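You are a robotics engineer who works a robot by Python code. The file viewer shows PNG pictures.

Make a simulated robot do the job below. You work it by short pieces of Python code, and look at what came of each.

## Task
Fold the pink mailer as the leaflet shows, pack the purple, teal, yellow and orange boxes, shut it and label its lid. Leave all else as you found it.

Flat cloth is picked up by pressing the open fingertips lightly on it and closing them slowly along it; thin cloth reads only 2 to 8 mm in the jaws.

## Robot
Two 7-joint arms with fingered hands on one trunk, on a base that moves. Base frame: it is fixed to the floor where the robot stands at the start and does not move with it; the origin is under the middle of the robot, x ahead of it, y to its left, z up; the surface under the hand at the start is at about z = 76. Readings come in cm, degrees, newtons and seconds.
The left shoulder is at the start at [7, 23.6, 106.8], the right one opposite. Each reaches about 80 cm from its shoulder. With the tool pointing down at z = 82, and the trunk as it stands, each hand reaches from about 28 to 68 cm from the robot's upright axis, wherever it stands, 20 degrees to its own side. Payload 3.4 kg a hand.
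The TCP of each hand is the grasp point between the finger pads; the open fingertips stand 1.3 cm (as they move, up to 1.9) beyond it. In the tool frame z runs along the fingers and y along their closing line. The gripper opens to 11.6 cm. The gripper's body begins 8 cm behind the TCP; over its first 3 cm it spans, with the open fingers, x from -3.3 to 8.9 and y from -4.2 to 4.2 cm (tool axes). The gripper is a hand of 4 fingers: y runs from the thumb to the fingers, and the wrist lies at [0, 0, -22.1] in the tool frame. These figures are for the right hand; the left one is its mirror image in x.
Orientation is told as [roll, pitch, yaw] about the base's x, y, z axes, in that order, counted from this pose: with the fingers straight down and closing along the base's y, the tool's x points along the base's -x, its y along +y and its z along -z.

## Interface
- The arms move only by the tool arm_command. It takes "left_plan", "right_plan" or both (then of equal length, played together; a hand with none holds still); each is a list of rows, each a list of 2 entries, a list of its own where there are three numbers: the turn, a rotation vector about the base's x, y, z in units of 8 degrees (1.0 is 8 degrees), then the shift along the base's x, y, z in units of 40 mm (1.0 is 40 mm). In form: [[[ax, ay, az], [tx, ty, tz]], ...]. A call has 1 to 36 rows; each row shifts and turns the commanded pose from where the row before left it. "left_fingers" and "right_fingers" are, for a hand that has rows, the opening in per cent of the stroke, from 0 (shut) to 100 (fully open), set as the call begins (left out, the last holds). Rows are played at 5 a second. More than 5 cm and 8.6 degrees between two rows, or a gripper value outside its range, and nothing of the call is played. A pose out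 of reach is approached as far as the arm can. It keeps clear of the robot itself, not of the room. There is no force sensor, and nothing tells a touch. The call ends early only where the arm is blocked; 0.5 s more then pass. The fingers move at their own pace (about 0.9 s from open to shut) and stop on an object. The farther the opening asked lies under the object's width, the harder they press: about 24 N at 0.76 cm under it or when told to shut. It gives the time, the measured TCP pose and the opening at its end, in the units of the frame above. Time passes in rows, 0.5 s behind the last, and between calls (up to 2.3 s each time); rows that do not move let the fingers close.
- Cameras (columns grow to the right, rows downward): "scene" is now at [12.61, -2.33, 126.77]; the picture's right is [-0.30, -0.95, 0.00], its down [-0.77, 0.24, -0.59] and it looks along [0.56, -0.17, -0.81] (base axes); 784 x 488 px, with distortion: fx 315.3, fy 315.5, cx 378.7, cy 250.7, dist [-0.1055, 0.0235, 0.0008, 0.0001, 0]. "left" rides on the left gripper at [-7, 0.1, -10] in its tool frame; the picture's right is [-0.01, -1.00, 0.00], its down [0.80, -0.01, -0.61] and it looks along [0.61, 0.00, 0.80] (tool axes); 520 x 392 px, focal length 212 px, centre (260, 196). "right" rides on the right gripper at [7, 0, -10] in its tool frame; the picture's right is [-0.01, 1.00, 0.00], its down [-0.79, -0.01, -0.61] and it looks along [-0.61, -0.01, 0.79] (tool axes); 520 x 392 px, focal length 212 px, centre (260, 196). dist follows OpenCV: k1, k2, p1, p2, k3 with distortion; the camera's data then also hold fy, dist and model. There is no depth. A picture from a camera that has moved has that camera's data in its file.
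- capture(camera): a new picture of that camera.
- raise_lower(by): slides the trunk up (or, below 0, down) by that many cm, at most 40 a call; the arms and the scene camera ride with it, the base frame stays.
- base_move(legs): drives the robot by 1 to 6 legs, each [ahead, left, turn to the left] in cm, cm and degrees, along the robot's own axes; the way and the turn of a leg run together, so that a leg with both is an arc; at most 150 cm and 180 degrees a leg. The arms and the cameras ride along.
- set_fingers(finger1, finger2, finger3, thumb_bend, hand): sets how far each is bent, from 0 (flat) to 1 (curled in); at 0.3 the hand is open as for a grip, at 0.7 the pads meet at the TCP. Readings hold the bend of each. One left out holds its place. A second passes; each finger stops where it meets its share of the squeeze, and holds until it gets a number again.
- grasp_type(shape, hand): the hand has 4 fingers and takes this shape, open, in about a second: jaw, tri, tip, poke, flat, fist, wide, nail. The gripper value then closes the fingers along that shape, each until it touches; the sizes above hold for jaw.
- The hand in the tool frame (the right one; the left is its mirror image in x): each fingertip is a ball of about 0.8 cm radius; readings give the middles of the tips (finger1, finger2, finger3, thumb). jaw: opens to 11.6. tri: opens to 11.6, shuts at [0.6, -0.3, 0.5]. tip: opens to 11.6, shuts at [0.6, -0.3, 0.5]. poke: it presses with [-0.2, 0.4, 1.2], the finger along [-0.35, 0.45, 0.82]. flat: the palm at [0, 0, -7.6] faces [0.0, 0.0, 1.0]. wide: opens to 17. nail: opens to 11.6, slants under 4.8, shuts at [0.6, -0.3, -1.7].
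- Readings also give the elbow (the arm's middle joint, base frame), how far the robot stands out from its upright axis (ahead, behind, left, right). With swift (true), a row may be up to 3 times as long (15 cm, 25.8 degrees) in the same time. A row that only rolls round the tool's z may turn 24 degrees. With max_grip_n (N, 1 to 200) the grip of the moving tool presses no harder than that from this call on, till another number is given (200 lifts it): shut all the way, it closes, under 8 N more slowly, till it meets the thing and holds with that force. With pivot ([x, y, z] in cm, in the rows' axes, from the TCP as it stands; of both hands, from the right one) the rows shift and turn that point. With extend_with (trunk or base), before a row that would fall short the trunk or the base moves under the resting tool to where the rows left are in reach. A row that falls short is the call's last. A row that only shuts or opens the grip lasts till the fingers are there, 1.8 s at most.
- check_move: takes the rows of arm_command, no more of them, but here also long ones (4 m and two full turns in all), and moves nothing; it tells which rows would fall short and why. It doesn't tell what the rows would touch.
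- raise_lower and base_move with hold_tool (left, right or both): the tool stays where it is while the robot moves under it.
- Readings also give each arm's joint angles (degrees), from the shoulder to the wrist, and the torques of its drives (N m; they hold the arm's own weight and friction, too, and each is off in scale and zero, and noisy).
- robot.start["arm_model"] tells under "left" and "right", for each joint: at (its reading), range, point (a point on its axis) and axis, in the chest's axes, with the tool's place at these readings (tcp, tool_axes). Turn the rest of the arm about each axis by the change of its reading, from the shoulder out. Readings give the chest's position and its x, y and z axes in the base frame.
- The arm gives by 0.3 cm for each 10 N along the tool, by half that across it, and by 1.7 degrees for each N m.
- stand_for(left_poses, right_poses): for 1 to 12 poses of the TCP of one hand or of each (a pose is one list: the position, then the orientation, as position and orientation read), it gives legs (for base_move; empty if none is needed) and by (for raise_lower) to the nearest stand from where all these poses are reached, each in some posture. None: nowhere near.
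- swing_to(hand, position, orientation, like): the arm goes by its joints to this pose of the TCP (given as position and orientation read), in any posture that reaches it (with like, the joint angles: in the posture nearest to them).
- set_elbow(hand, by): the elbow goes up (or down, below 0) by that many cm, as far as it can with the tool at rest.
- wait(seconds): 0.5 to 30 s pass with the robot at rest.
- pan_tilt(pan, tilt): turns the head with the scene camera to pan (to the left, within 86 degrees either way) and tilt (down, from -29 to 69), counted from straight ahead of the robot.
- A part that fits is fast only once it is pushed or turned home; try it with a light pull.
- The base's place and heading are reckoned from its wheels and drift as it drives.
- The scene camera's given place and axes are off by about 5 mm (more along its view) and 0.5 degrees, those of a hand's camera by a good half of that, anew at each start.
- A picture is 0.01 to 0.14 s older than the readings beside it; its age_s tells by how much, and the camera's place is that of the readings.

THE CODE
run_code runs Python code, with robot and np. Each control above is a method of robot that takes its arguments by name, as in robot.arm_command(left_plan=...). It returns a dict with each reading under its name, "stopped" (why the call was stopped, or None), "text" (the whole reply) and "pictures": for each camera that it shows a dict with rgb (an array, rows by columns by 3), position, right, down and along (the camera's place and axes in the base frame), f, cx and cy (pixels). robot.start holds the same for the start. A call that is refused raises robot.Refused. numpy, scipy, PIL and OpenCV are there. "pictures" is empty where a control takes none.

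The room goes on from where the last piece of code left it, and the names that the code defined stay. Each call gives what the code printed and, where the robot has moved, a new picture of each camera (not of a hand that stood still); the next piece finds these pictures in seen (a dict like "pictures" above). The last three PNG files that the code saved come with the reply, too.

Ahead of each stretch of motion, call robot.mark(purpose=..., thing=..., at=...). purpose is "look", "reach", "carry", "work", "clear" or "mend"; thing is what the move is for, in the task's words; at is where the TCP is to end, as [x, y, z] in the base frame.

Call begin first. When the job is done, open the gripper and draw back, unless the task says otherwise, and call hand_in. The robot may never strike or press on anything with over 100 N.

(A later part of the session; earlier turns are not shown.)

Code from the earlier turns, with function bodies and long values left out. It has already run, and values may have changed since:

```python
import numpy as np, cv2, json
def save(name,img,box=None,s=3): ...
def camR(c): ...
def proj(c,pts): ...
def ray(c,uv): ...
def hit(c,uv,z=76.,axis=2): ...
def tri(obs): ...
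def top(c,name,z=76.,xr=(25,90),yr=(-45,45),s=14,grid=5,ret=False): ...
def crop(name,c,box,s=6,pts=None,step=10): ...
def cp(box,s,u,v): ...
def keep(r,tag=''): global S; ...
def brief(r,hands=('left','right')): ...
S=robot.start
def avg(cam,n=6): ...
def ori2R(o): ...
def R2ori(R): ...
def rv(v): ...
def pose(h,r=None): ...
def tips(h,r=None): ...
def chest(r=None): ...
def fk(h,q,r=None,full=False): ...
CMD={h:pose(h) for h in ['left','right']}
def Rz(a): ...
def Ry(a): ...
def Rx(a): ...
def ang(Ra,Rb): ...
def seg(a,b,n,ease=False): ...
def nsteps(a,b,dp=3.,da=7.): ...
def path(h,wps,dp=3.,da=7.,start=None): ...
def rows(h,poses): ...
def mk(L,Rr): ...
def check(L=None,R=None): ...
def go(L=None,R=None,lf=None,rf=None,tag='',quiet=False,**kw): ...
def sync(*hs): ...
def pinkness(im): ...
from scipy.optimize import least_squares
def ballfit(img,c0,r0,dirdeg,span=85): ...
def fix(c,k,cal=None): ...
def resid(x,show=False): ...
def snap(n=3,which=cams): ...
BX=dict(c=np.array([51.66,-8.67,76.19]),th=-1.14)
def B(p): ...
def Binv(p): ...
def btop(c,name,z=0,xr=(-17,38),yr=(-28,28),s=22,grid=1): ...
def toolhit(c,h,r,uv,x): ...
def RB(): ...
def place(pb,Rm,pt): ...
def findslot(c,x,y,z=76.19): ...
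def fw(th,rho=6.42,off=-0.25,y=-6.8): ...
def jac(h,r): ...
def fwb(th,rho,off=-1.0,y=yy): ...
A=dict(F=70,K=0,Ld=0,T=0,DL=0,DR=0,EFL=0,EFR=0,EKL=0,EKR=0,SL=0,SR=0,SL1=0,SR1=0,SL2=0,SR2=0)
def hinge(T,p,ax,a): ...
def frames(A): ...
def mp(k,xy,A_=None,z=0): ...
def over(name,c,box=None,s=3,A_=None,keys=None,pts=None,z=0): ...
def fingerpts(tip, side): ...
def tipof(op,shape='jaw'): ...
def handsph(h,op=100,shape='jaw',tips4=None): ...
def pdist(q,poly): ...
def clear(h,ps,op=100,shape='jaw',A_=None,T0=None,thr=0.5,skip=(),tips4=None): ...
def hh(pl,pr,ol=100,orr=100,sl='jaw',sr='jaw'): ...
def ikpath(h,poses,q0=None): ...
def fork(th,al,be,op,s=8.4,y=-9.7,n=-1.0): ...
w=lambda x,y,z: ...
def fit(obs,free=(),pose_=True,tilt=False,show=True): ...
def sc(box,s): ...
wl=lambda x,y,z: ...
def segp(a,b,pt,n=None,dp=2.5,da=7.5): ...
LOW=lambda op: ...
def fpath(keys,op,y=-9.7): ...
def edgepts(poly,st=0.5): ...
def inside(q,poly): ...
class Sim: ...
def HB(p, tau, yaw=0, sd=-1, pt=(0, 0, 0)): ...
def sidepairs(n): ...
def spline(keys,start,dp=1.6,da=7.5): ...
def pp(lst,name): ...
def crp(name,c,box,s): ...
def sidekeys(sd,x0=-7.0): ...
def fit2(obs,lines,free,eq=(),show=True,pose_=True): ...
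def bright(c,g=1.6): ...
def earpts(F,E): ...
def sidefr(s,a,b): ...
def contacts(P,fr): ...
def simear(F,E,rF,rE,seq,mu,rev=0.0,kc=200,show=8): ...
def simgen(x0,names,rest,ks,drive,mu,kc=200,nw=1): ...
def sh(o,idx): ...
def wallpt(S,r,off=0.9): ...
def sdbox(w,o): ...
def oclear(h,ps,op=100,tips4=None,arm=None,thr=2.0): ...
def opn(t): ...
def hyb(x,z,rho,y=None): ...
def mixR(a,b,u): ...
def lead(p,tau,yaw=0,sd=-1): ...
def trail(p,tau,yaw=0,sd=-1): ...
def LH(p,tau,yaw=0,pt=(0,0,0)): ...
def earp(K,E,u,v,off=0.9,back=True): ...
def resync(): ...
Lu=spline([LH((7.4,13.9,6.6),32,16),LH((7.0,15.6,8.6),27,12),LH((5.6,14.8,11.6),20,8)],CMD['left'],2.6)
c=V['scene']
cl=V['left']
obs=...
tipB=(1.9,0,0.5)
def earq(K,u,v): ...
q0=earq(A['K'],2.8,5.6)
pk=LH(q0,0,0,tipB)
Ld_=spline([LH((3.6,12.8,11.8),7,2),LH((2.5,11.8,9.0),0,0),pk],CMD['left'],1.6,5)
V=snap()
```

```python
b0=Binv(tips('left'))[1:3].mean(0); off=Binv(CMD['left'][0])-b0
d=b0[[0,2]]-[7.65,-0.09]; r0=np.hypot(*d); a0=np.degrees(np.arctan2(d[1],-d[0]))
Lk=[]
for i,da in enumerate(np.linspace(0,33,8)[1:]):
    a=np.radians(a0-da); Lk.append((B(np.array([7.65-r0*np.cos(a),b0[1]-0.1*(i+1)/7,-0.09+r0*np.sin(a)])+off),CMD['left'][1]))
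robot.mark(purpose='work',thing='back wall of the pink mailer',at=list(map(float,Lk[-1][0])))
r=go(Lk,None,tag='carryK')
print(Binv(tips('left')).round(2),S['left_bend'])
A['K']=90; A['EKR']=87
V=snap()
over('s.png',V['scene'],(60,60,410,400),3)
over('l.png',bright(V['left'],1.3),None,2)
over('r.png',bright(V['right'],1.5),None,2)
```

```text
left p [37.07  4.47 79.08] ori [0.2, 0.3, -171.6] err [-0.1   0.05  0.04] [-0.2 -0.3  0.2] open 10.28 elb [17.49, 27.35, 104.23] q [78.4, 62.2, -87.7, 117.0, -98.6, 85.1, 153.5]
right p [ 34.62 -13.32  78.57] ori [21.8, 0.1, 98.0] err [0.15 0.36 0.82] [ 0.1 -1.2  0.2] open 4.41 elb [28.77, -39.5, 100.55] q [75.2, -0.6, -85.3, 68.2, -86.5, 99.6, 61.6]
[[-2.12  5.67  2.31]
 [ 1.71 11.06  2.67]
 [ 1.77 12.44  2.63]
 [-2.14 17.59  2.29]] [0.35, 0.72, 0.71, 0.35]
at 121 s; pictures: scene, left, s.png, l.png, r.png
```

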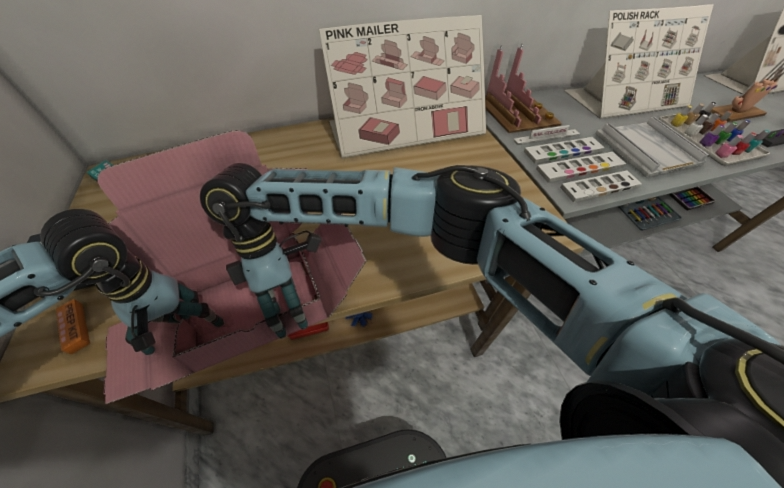

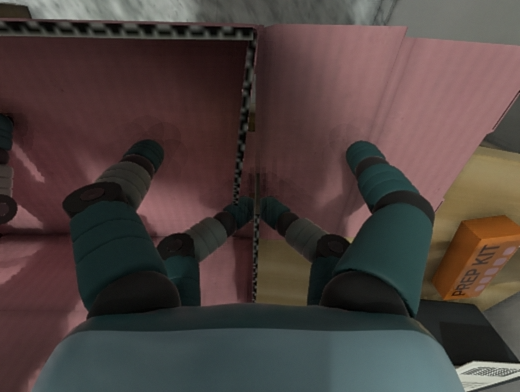

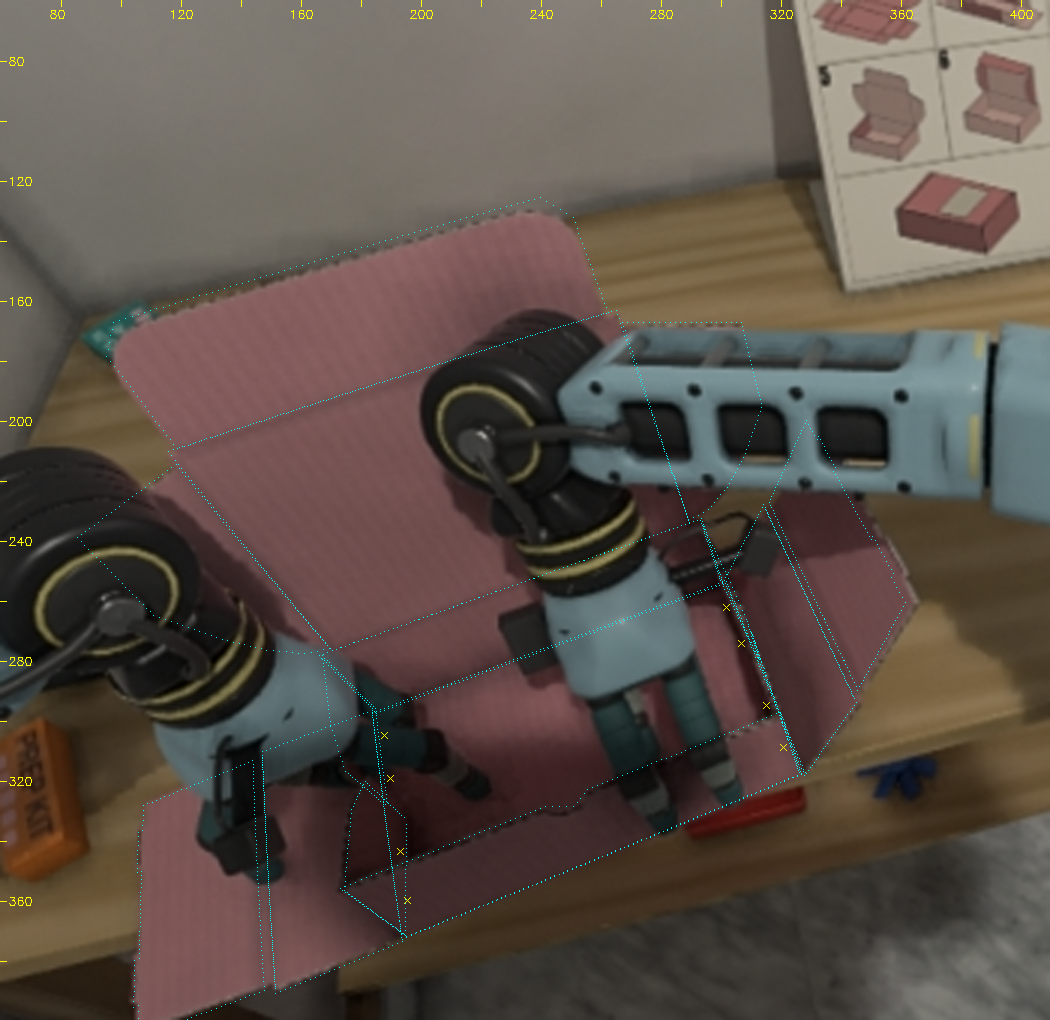

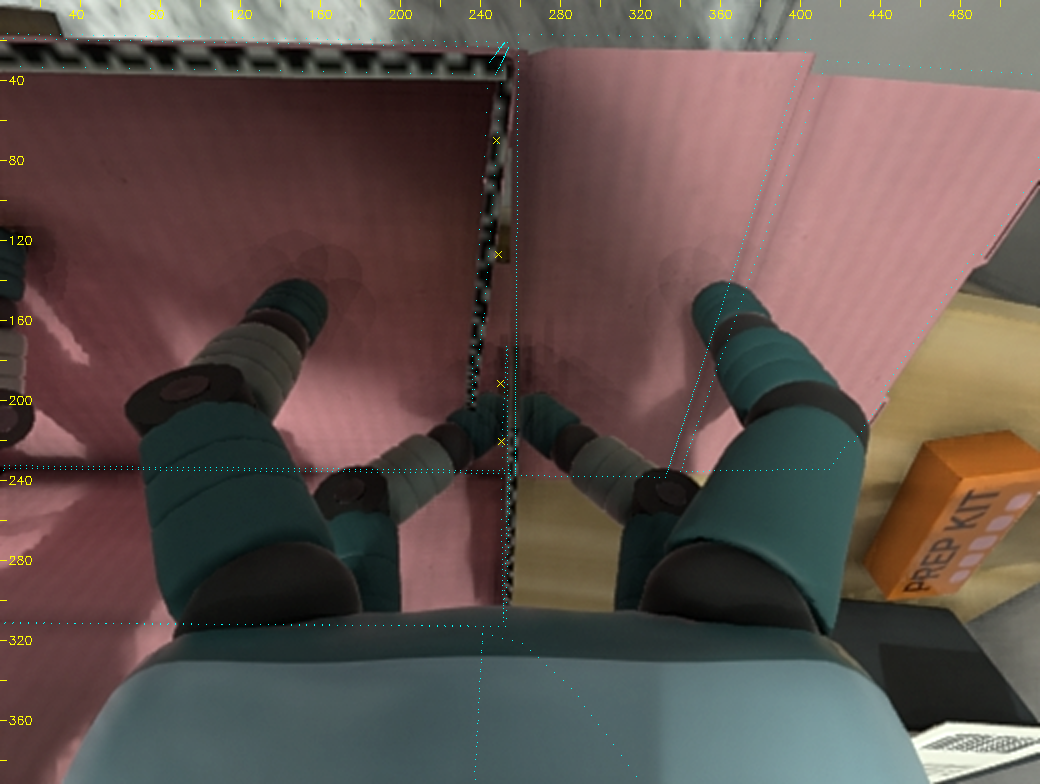

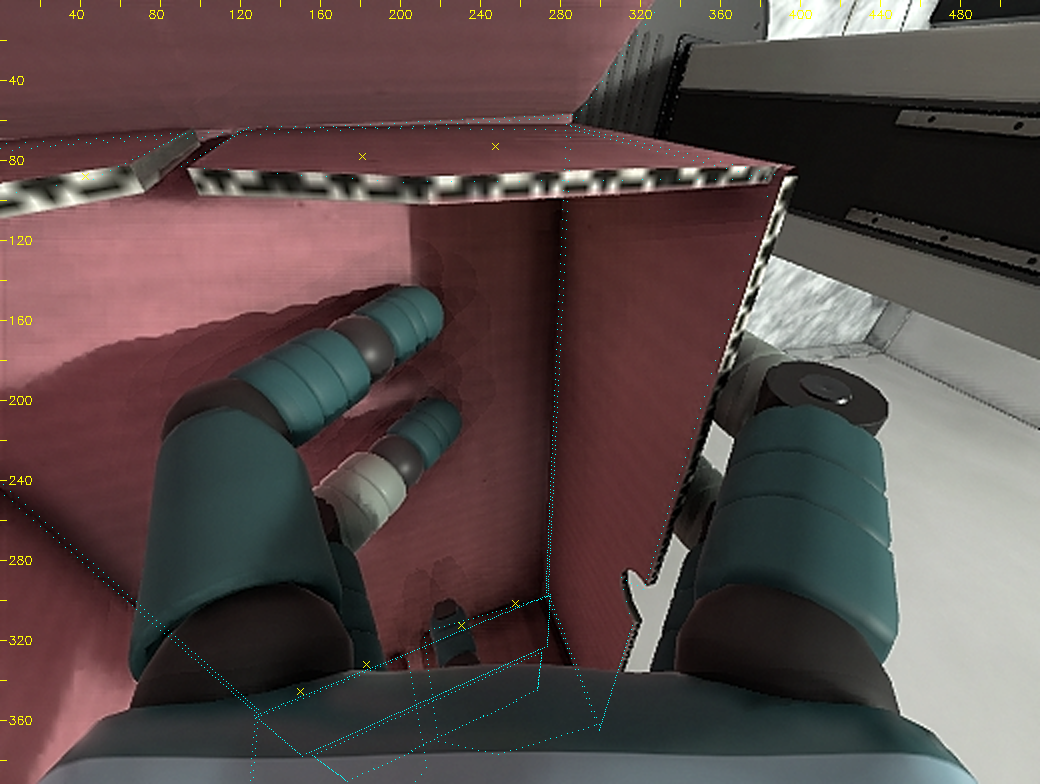

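```python
robot.mark(purpose='reach',thing='front left ear of the pink mailer',at=list(map(float,CMD['left'][0])))
r=keep(robot.set_fingers(finger1=0.78,thumb_bend=0.78,hand='left'),'pinchA')
print(Binv(tips('left')).round(2),S['left_bend'],S['left_fingertips'])
A['EFL']=90
ps0=CMD['right']; tgt=HB((0,-23.0,8.0),68,0)
wk=[(B([-5.6,-6.1,5.5]),mixR(ps0[1],hyb(0,0,0)[1],0.25)),(B([-6,-7,10.5]),mixR(ps0[1],hyb(0,0,0)[1],0.5))]
R_=wk[-1][1]
wk+=[(B([-6,-12.5,15]),mixR(R_,tgt[1],0.3)),(B([-4,-19.5,17.3]),mixR(R_,tgt[1],0.62)),(B([-1.2,-24.2,13.5]),mixR(R_,tgt[1],0.9)),tgt]
Ra=spline(wk,ps0,3.6,8.2); print(len(Ra))
for i,ps in enumerate(Ra): print(i,Binv(ps[0]).round(1),clear('right',ps,62,thr=0.9),'|',oclear('right',ps,62),hh(pose('left'),ps,0,62))
check(None,Ra)
```

```text
[[-2.02  9.73  2.17]
 [ 1.7  11.06  2.65]
 [ 1.76 12.44  2.61]
 [-2.04 11.4   2.66]] [0.63, 0.72, 0.71, 0.76] [[-1.86, 1.86, 0.65], [1.87, 0.55, 0.18], [1.93, -0.83, 0.22], [-1.87, 0.19, 0.15]]
19
0 [-5.5 -6.   3.5] base/f3tip^0.7 base/thtip^0.7 |  wrist-wrist 7.6
1 [-5.6 -6.1  5.5]  |  wrist-wrist 7.6
2 [-5.8 -6.6  8. ]  |  wrist-block 8.4
3 [-6.  -7.  10.5]  |  wrist-block 8.5
4 [-6.  -8.4 11.6]  |  wrist-block 10.6
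5 [-6.  -9.8 12.8]  |  wrist-block 12.8
6 [ -6.  -11.1  13.9]  |  wrist-block 15.0
7 [ -6.  -12.5  15. ]  |  palm-f2tip 17.4
8 [ -5.6 -13.9  15.5]  |  palm-f2tip 18.4
9 [ -5.2 -15.3  15.9] SR2/thmid^0.0 SR2/thtip^-0.0 |  wrist-f2tip 19.4
10 [ -4.8 -16.7  16.4] SR2/thmid_0.6 SR2/thtip_-0.1 |  wrist-f2tip 20.3
11 [ -4.4 -18.1  16.8] SR2/f3tip^0.9 |  wrist-f2tip 21.3
12 [ -4.  -19.5  17.3]  |  wrist-f2tip 22.4
13 [ -3.3 -20.7  16.3]  |  wrist-f2tip 23.6
14 [ -2.6 -21.8  15.4]  |  wrist-f2tip 25.0
15 [ -1.9 -23.   14.5]  |  wrist-f2tip 26.5
16 [ -1.2 -24.2  13.5]  |  wrist-f2tip 28.1
17 [ -0.6 -23.6  10.8]  |  palm-f2tip 27.9
18 [  0. -23.   8.]  |  f1prox-f1tip 27.5
every row is in reach
right fingertips at the last pose, as now bent (base frame): [[40.0, -28.3, 87.1], [43.7, -27.8, 87.0], [44.1, -30.1, 81.7], [40.3, -30.7, 81.6]]
at 122 s; pictures: scene, left
```

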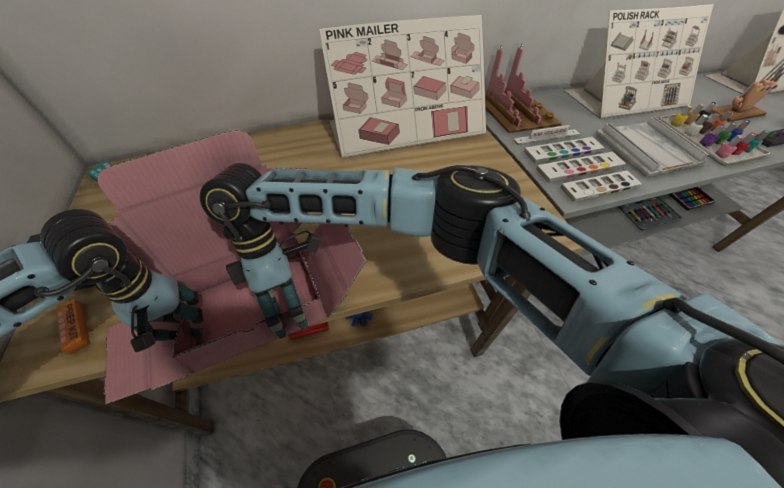

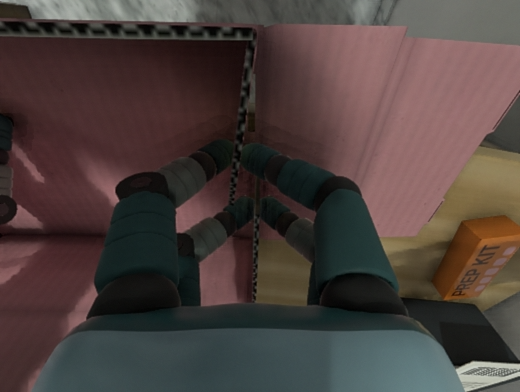

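```python
r=robot.capture(camera='left'); print([k for k in r.keys()])
print(r.get('left_fingertips'),r.get('left_bend'))
cl=fix(avg('left',2),'left'); crp('l.png',bright(cl,2),(170,100,340,260),6)
```

```text
['stopped', 'text', 'taken', 'pictures']
None None
at 122 s; pictures: l.png
```

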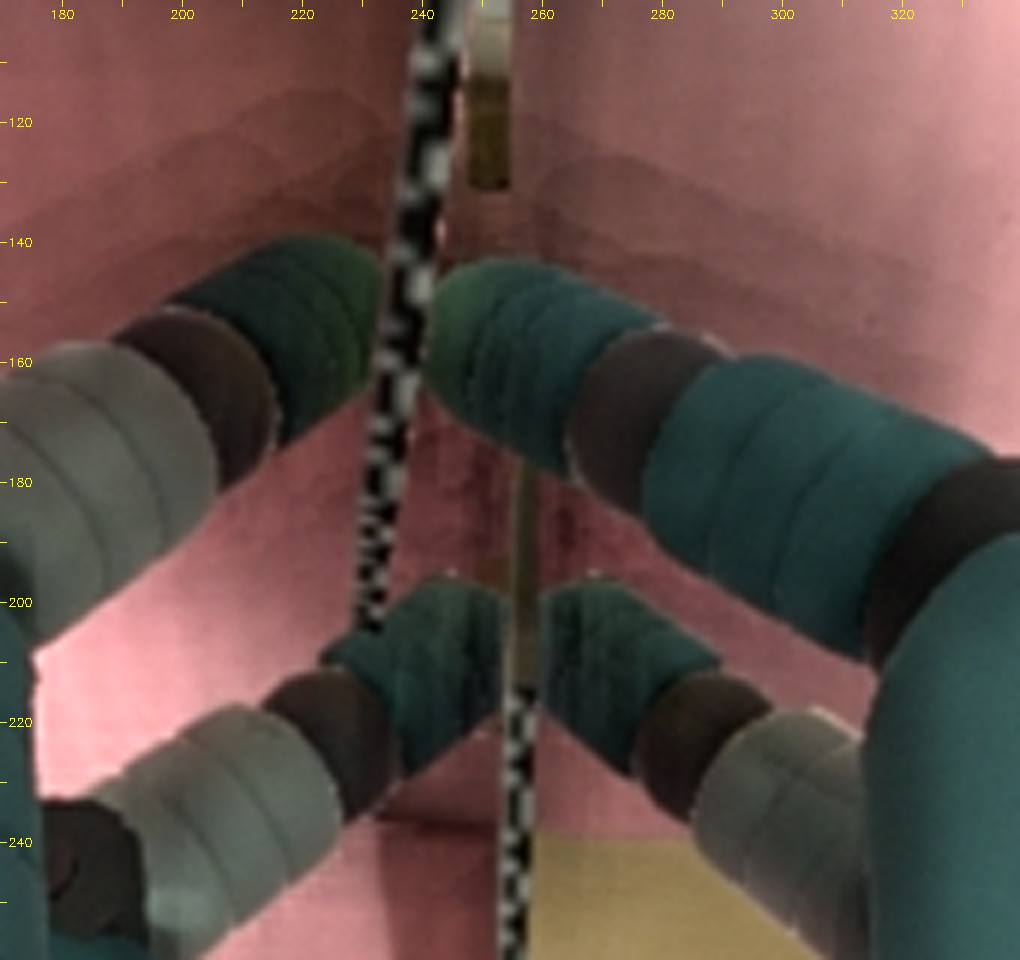

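```python
wk[2]=(B([-6,-12.0,16.2]),wk[2][1]); wk[3]=(B([-4,-19.5,18.6]),wk[3][1])
Ra=spline(wk,ps0,3.8,8.2); print(len(Ra),[clear('right',ps,62,thr=0.7) for ps in Ra[2:] if clear('right',ps,62,thr=0.7)])
Ll=[CMD['left']]*4+path('left',[(CMD['left'][0]+RB()@[0.05,0,0.33],None,3)])
robot.mark(purpose='reach',thing='right side wall of the pink mailer',at=list(map(float,Ra[-1][0])))
r=go(Ll,Ra,rf=62,tag='toside')
print(Binv(tips('left')).round(2),S['left_bend'])
A.update(F=90,K=89,EFL=98,EKL=89)
V=snap()
over('s.png',V['scene'],(60,100,410,400),3)
over('l.png',bright(V['left'],1.5),None,2)
over('r.png',bright(V['right'],1.3),None,2)
```

```text
19 []
left p [37.17  4.42 79.5 ] ori [0.3, 0.2, -171.7] err [-0.05 -0.01  0.13] [-0.3 -0.2  0.1] open 0.06 elb [16.96, 27.59, 104.39] q [78.5, 62.5, -87.4, 117.4, -98.2, 85.3, 153.4]
right p [ 41.97 -29.8   84.16] ori [68.1, -0.1, 8.3] err [-0.18 -0.04 -0.08] [ 0.1 -0.1  0.1] open 7.29 elb [17.21, -62.7, 96.05] q [49.2, 52.6, -59.6, 87.9, -45.2, 68.3, 93.7]
[[-1.92  9.67  2.61]
 [ 1.85 10.96  3.11]
 [ 1.86 12.37  3.04]
 [-1.9  11.12  3.36]] [0.63, 0.72, 0.71, 0.79]
at 127 s; pictures: scene, right, s.png, l.png, r.png
```

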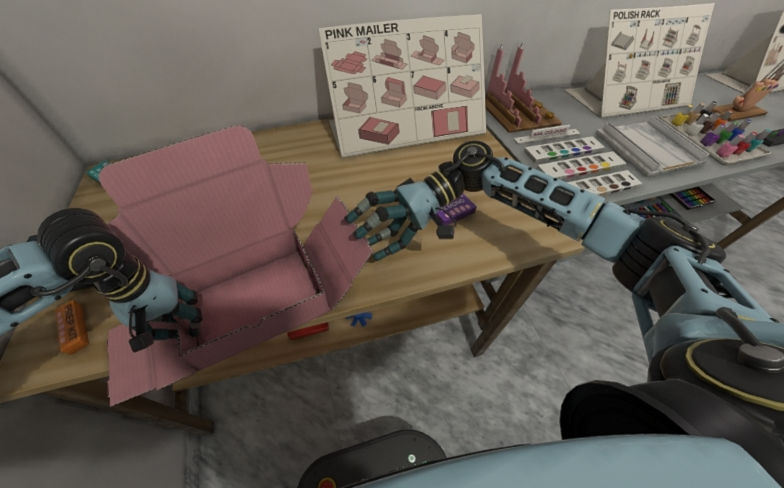

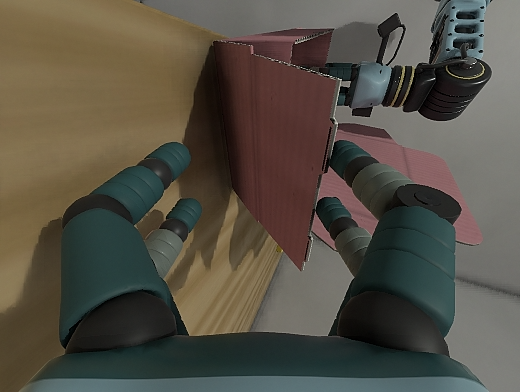

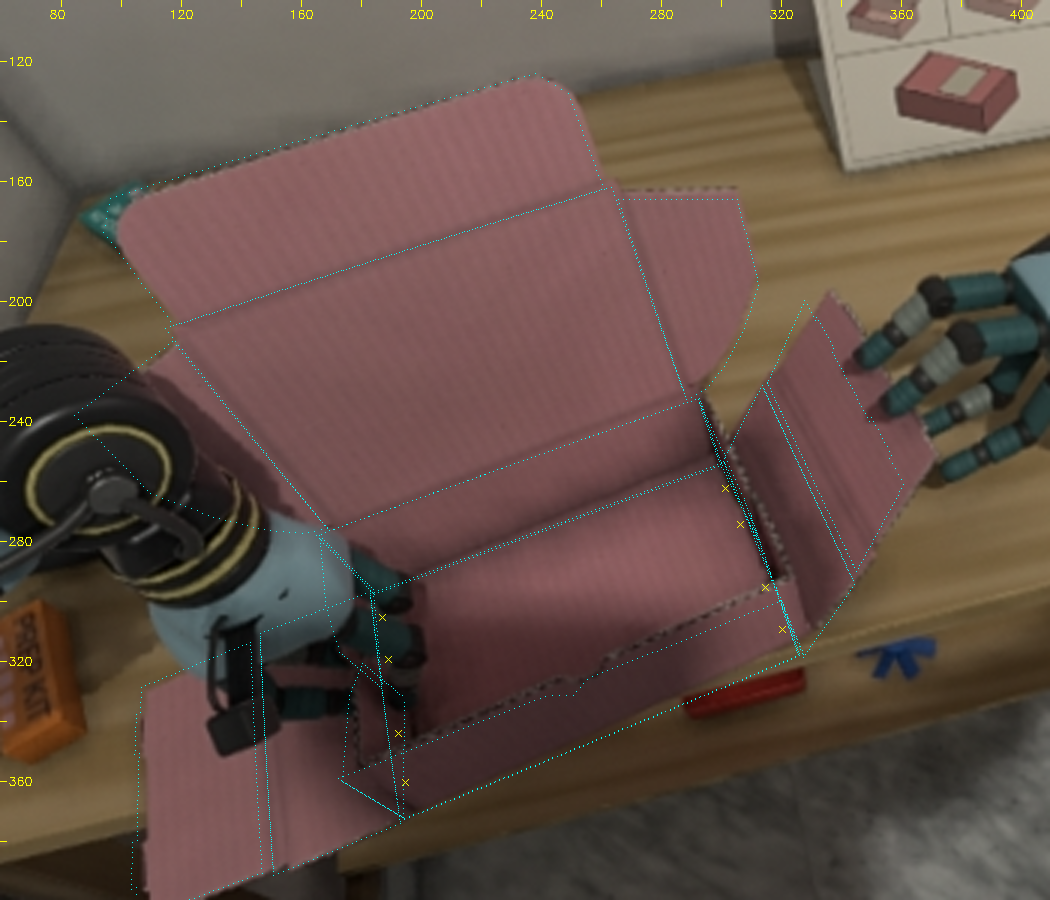

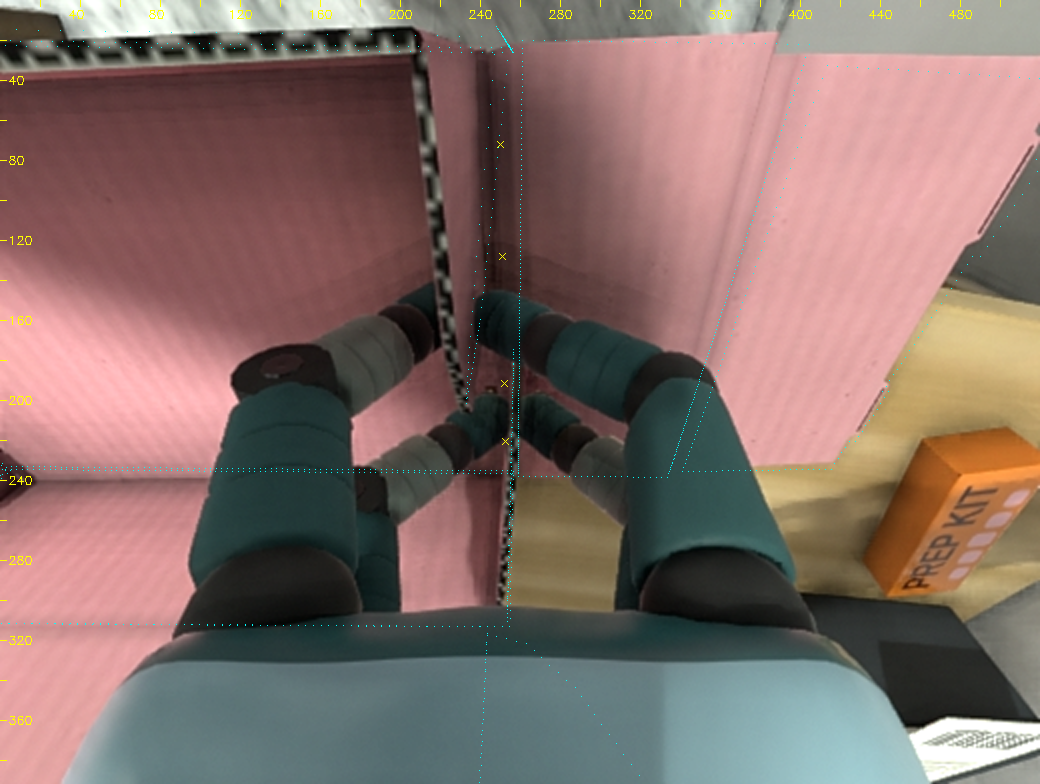

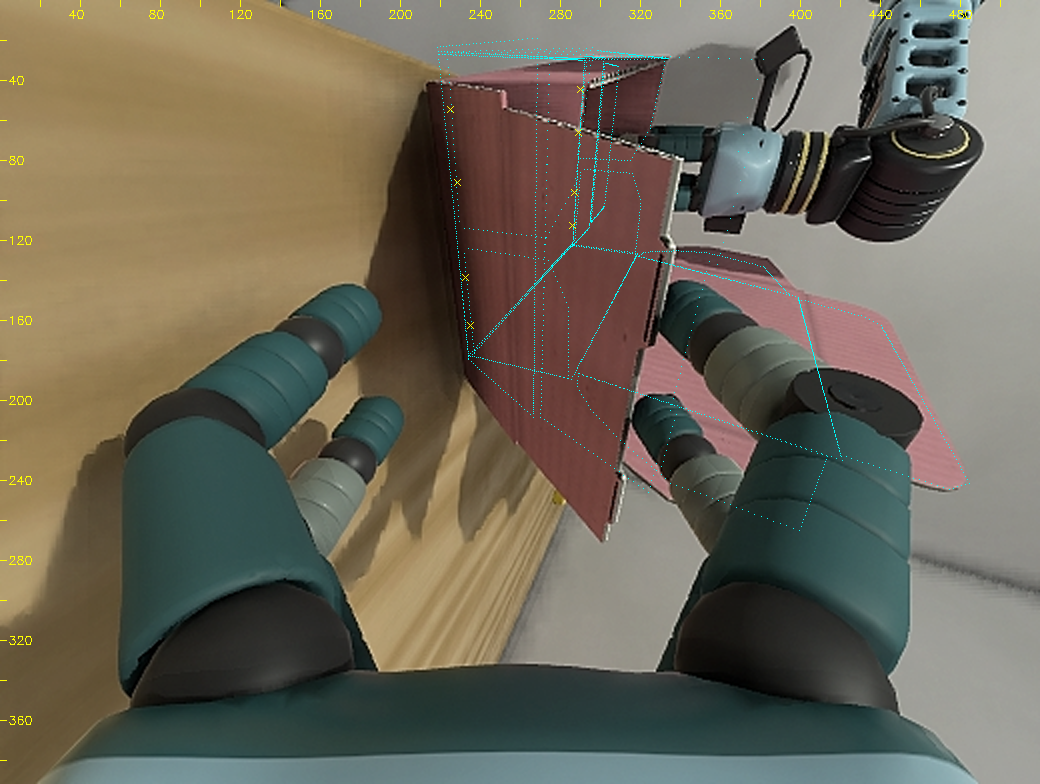

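```python
crp('s.png',bright(V['scene'],1.3),(270,180,390,330),7)
crp('s2.png',bright(V['scene'],1.3),(90,270,250,410),6)
crp('r.png',bright(V['right'],1.5),(200,10,360,280),4)
```

```text
at 127 s; pictures: s.png, s2.png, r.png
```

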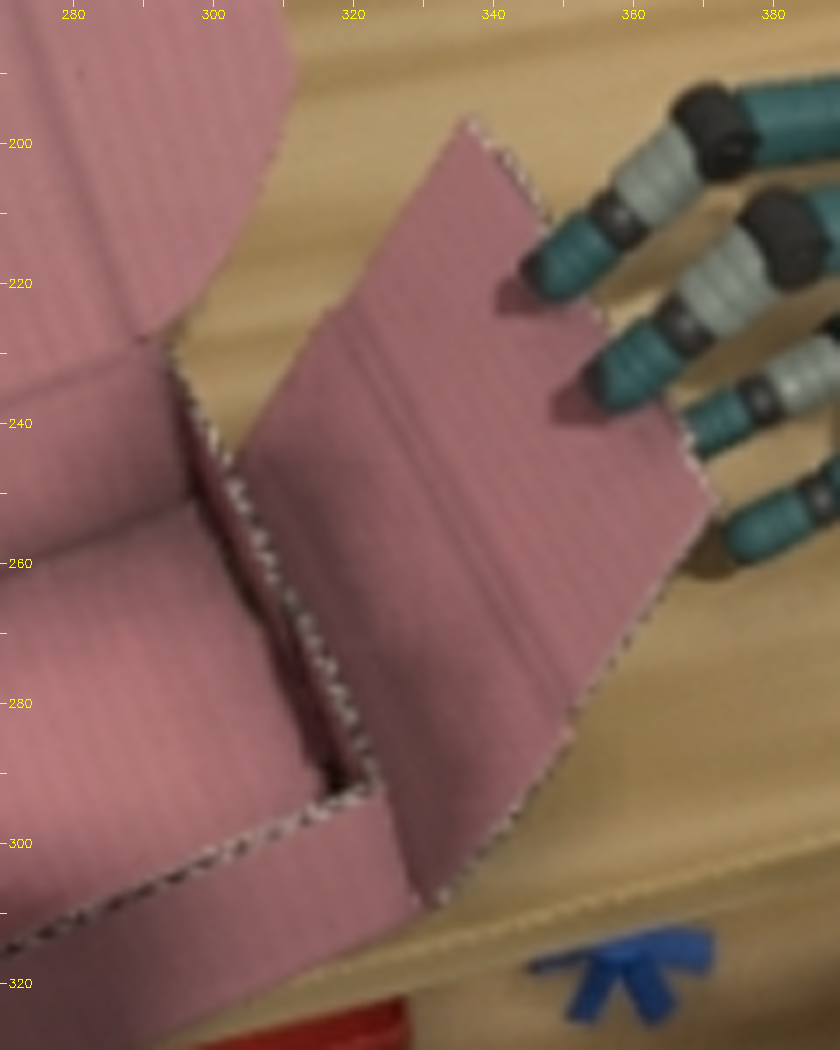

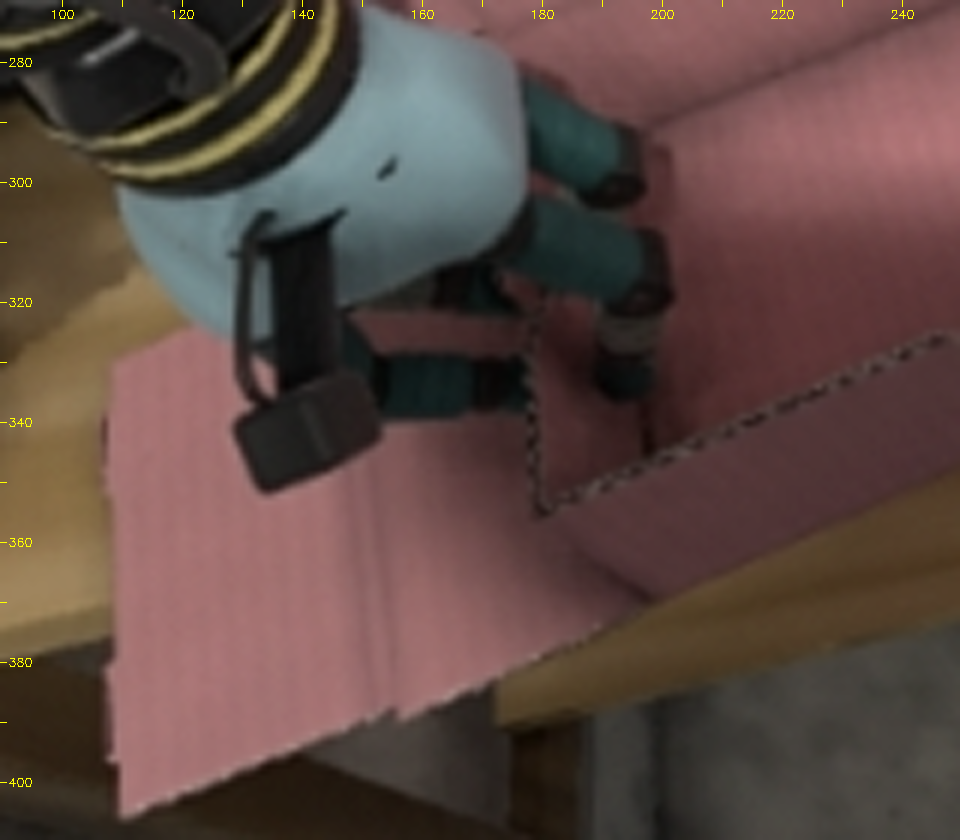

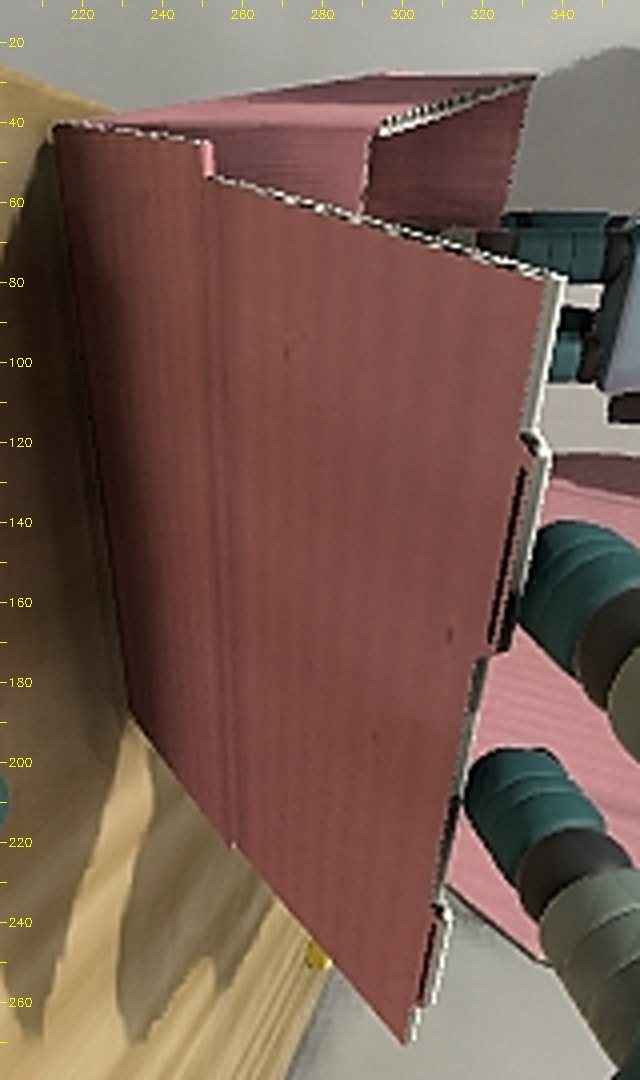

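```python
def fit6(obs,lines,free,eq=(),wz=0.5,set_=True):
    c0=BX['c'].copy(); x0=[c0[0],c0[1],BX['th'],0,0,0]+[A[k] for k in free]
    def res(x):
        A2=dict(A); A2.update(dict(zip(free,x[6:]))); out=[]; Rm=Rz(x[2])@Rx(x[4])@Ry(x[5])
        W=lambda k,xy: np.array([x[0],x[1],c0[2]+x[3]])+Rm@mp(k,xy[:2],A2,xy[2] if len(xy)>2 else 0)[0]
        for c,uv,k,xy in obs: out+=list(proj(c,W(k,xy))[0]-uv)
        for c,uv,k,a,b in lines:
            pa,pb=W(k,a),W(k,b); d=np.ravel(ray(c,uv)); n=np.cross(pa-c['position'],pb-c['position']); n/=np.linalg.norm(n); out.append(n@d*c['f'])
        for a,b,w in eq: out.append((A2[a]-A2[b])*w)
        out+=[x[3]*wz,x[4]*wz*.2,x[5]*wz*.2]+list((np.array(x[6:])-x0[6:])*0.003)
        return np.array(out)
    x=least_squares(res,x0,loss='soft_l1').x; r_=res(x)
    if set_: BX['c']=np.array([x[0],x[1],c0[2]]); BX['th']=x[2]; A.update(dict(zip(free,x[6:])))
    print('pose',x[:3].round(2),'dz,rx,ry',x[3:6].round(2),{k:round(float(v),1) for k,v in zip(free,x[6:])},'res',np.linalg.norm(r_[:2*len(obs)].reshape(-1,2),axis=1).round(1),r_[2*len(obs):2*len(obs)+len(lines)].round(1))
    return x
c=V['scene']; cl=V['left']; cr=V['right']
obs=[(c,(336.5,196),'SR2',(7.15,-26.1)),(c,(372,251),'SR2',(-7.15,-26.1)),(c,(351.5,285),'SR',(-7.8,-18.75)),(c,(331.5,310),'SR',(-7.8,-11.78,-.19)),(c,(323,292),'F',(-14.5,-11.55,-.1)),(c,(293.5,229),'K',(14.45,-11.55,-.1)),
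(c,(179.5,355),'F',(-14.5,11.55,-.1)),(c,(198.5,370),'base',(-7.75,11.7,-.19)),(c,(109.5,406),'SL2',(-7.15,26.1)),(c,(108.5,330.5),'SL2',(7.15,26.1)),(c,(156,390),'SL',(-7.8,18.75)),
(cr,(301,270.5),'SR2',(7.15,-26.1,-.19)),(cr,(336,79),'SR2',(-7.15,-26.1,-.19)),(cr,(212.5,41),'SR',(-7.8,-11.78,-.19)),(cr,(232,188),'SR',(7.8,-11.78,-.19)),(cr,(258,221),'SR',(7.8,-18.75,-.19)),(cr,(251,45),'SR',(-7.8,-18.75,-.19)),
(cr,(294,41),'F',(-14.5,-11.55,-.1)),(cr,(333,28.5),'F',(-14.5,11.55,-.1)),(cl,(209,20),'F',(-14.5,11.55,-.1)),(cl,(388,16),'SL',(-7.8,18.75)),(cl,(417,231),'SL2',(7.15,26.1)),
(c,(305.5,162.5),'DR',(26.7,-16.8)),(c,(264,161),'Ld',(29.45,-10.8))]
x=fit6(obs,[(cl,(20,27),'F',(-14.5,11,-.1),(-14.5,2,-.1)),(cl,(100,240),'base',(7.56,11),(7.56,-11))],('F','K','Ld','SR','SR1','SR2','SL'),eq=[('SR1','SR2',0.3)])
print(Binv(tips('right')).round(2),Binv(tips('left')).round(2))
T_=np.linalg.inv(frames(A)['SR2']); print((np.c_[Binv(tips('right')),np.ones(4)]@T_.T).round(2))
```

```text
pose [39.57 -7.5  10.67] dz,rx,ry [0.04 0.27 0.2 ] {'F': 90.0, 'K': 92.7, 'Ld': -9.5, 'SR': 51.5, 'SR1': -0.1, 'SR2': -0.1, 'SL': 0.2} res [0.6 0.8 1.5 1.2 0.6 0.4 1.5 1.1 0.6 1.  0.2 1.6 0.4 0.9 0.2 0.6 1.  1.4
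 0.9 0.5 0.2 1.7 0.6 1.6] [ 0.3 -0.3]
[[ -3.59 -20.14  11.78]
 [  0.24 -20.37  11.85]
 [  0.1  -23.59   3.62]
 [ -3.63 -23.46   3.57]] [[-2.09 10.38  2.61]
 [ 1.74 11.5   3.11]
 [ 1.81 12.91  3.04]
 [-2.   11.83  3.36]]
[[ -3.59 -26.27   0.77   1.  ]
 [  0.24 -26.47   0.64   1.  ]
 [  0.1  -22.05  -7.02   1.  ]
 [ -3.63 -21.93  -6.94   1.  ]]
at 127 s; pictures: none, as the robot has not moved
```

```python
k0=[lead((-1.2,-22.7,11.7),68,0),lead((-.3,-22.3,9.6),68,0),lead((0,-19.9,8.9),68,0),lead((0,-17.2,10.3),66,0),lead((0,-14.6,11.2),64,0),lead((0,-12.2,11.4),61,0),trail((0,-12.75,5.9),58,0)]
robot.mark(purpose='work',thing='right side wall of the pink mailer',at=list(map(float,k0[-1][0])))
r=keep(robot.set_fingers(finger1=0.45,finger2=0.45,finger3=0.7,thumb_bend=0.7,hand='right'),'setf')
R1=spline(k0,CMD['right'],1.8)
pL,RL=CMD['left']; pa=np.array([-1.9,0,0.5]); RL2=rv(RB()@[0,-3,0])@RL
L1=spline([(pL+RL@pa-RL2@pa,RL2)],CMD['left'],1,1.5); print((L1[-1][0]+RL2@[1.9,0,.5]-pL-RL@[1.9,0,.5]).round(2),len(R1))
r=go(L1,R1,tag='sideR up')
print(Binv(tips('right')).round(2),Binv(tips('left')).round(2))
A.update(SR=90,SR1=17,SR2=17,EFR=90,EKR=90,K=90)
V=snap()
over('s.png',V['scene'],(60,100,410,400),3)
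over('l.png',bright(V['left'],1.5),None,2)
over('r.png',bright(V['right'],1.3),None,2)
```

```text
[-0.01 -0.    0.2 ] 14
left p [37.21  4.44 79.53] ori [0.0, 3.1, -171.8] err [0.02 0.02 0.06] [-0.1 -0.1  0. ] open 0.1 elb [16.83, 28.23, 104.35] q [78.4, 63.9, -87.6, 120.3, -101.3, 84.2, 155.0]
right p [ 41.83 -20.04  83.09] ori [58.5, 0.0, 11.2] err [-0.1  -0.01  0.01] [0.5 0.1 0.5] open 3.9 elb [21.93, -58.28, 96.15] q [58.3, 40.4, -68.7, 89.9, -59.9, 61.2, 108.9]
[[ -2.05  -9.96  10.55]
 [  1.76  -9.97  10.5 ]
 [  1.81 -12.75   5.88]
 [ -1.95 -12.77   5.8 ]] [[-2.01 10.39  2.54]
 [ 1.79 11.51  3.23]
 [ 1.86 12.92  3.17]
 [-1.96 11.84  3.29]]
at 132 s; pictures: scene, right, s.png, l.png, r.png
```

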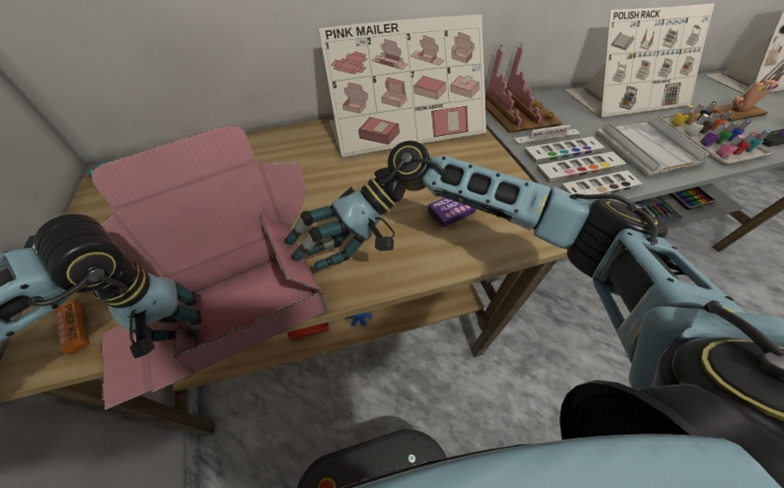

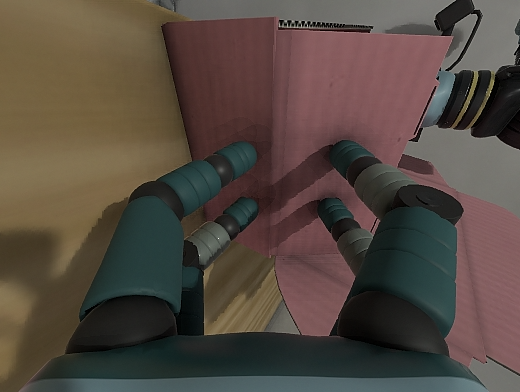

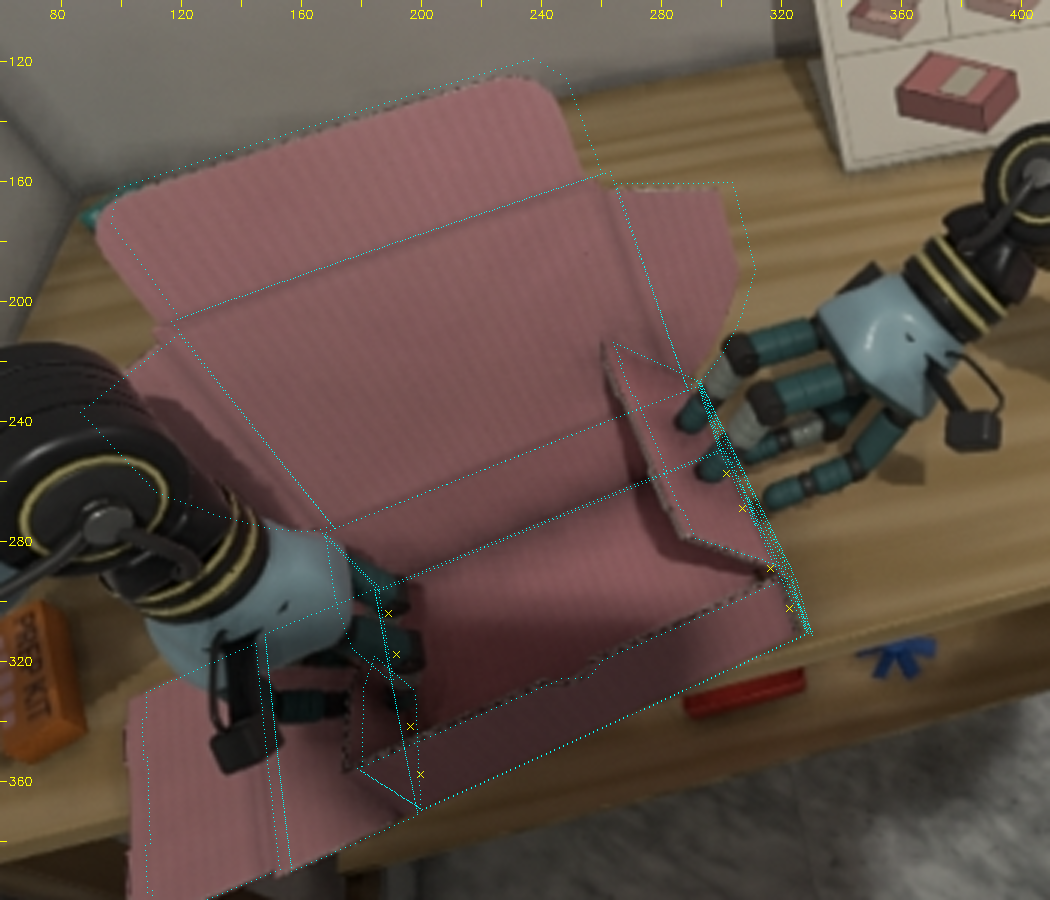

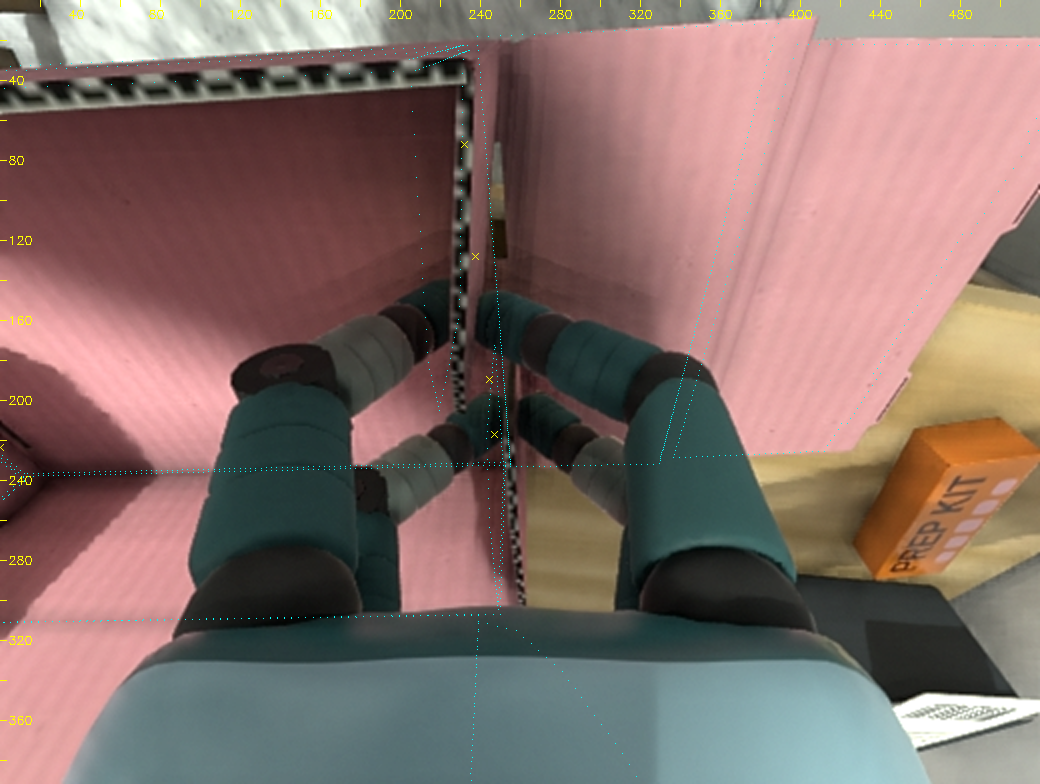

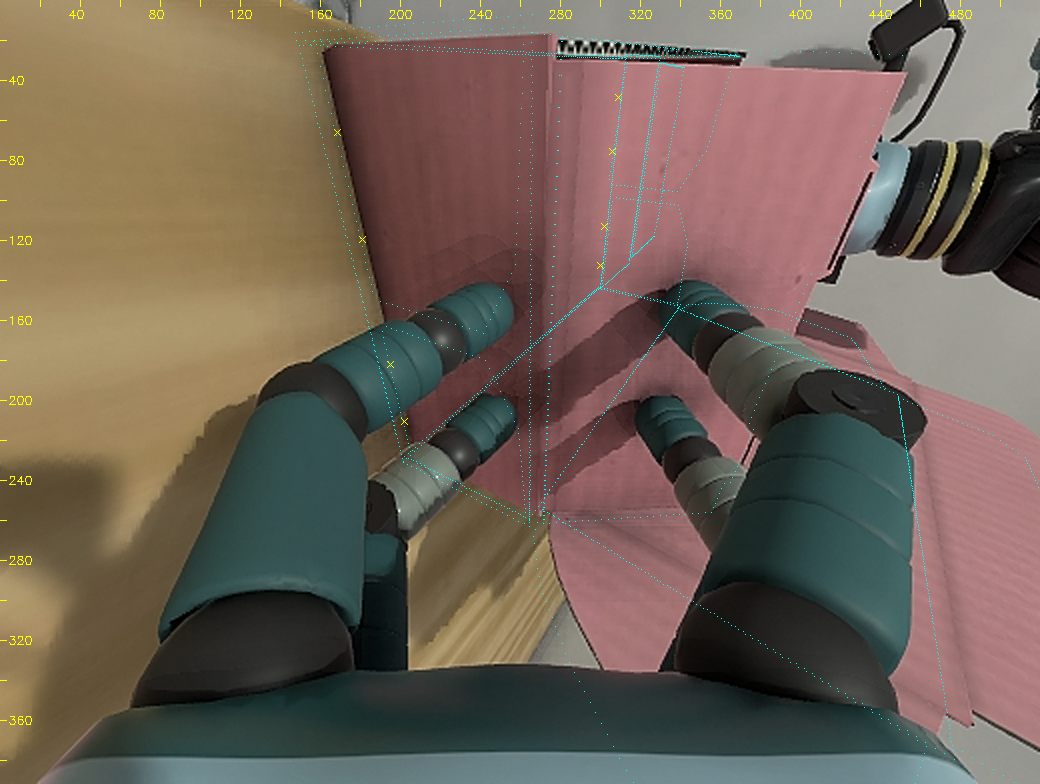

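```python
c=V['scene']; cl=V['left']; cr=V['right']
obs=[(cr,(162,24),'SR',(-7.8,-11.78,-.19)),(cr,(275,17.5),'SR',(-7.8,-18.75,-.19)),(cr,(452.5,36),'SR2',(-7.15,-26.1,-.19)),(cr,(270,258),'SR',(7.8,-18.75,-.19)),(cr,(372,29),'F',(-14.5,11.55,-.1)),
(cl,(232,37),'F',(-14.5,11.55,-.1)),(cl,(408,8.5),'SL',(-7.8,18.75)),(cl,(427,224.5),'SL2',(7.15,26.1)),(c,(174.5,356.5),'F',(-14.5,11.55,-.1)),(c,(260.5,213.5),'SR2',(7.15,-26.1)),(c,(288,279.5),'SR2',(-7.15,-26.1)),
(c,(103.5,333),'SL2',(7.15,26.1)),(c,(299.5,162),'DR',(26.7,-16.8))]
lines=[(cl,(20,49),'F',(-14.5,11,-.1),(-14.5,2,-.1)),(cl,(60,236.5),'base',(7.56,11),(7.56,-11)),(cr,(190,148),'SR',(-7.8,-11.78,-.19),(7.8,-11.78,-.19))]
x=fit6(obs,lines,('F','Ld','SR','SR1','SR2'),eq=[('SR1','SR2',0.3)])
print(Binv(tips('right')).round(2))
over('r.png',bright(V['right'],1.3),(140,0,470,280),3,keys=['SR','SR1','SR2','F','DR'])
```

```text
pose [39.57 -6.71 11.41] dz,rx,ry [0.15 0.45 0.13] {'F': 91.2, 'Ld': -7.0, 'SR': 91.1, 'SR1': 16.1, 'SR2': 16.4} res [3.8 0.9 0.6 0.9 0.9 0.9 1.2 3.  0.9 2.2 2.1 1.4 0.1] [ 0.3  1.1 -1.8]
[[ -2.33 -10.71  10.55]
 [  1.48 -10.77  10.5 ]
 [  1.49 -13.55   5.88]
 [ -2.27 -13.51   5.8 ]]
at 132 s; pictures: r.png
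```

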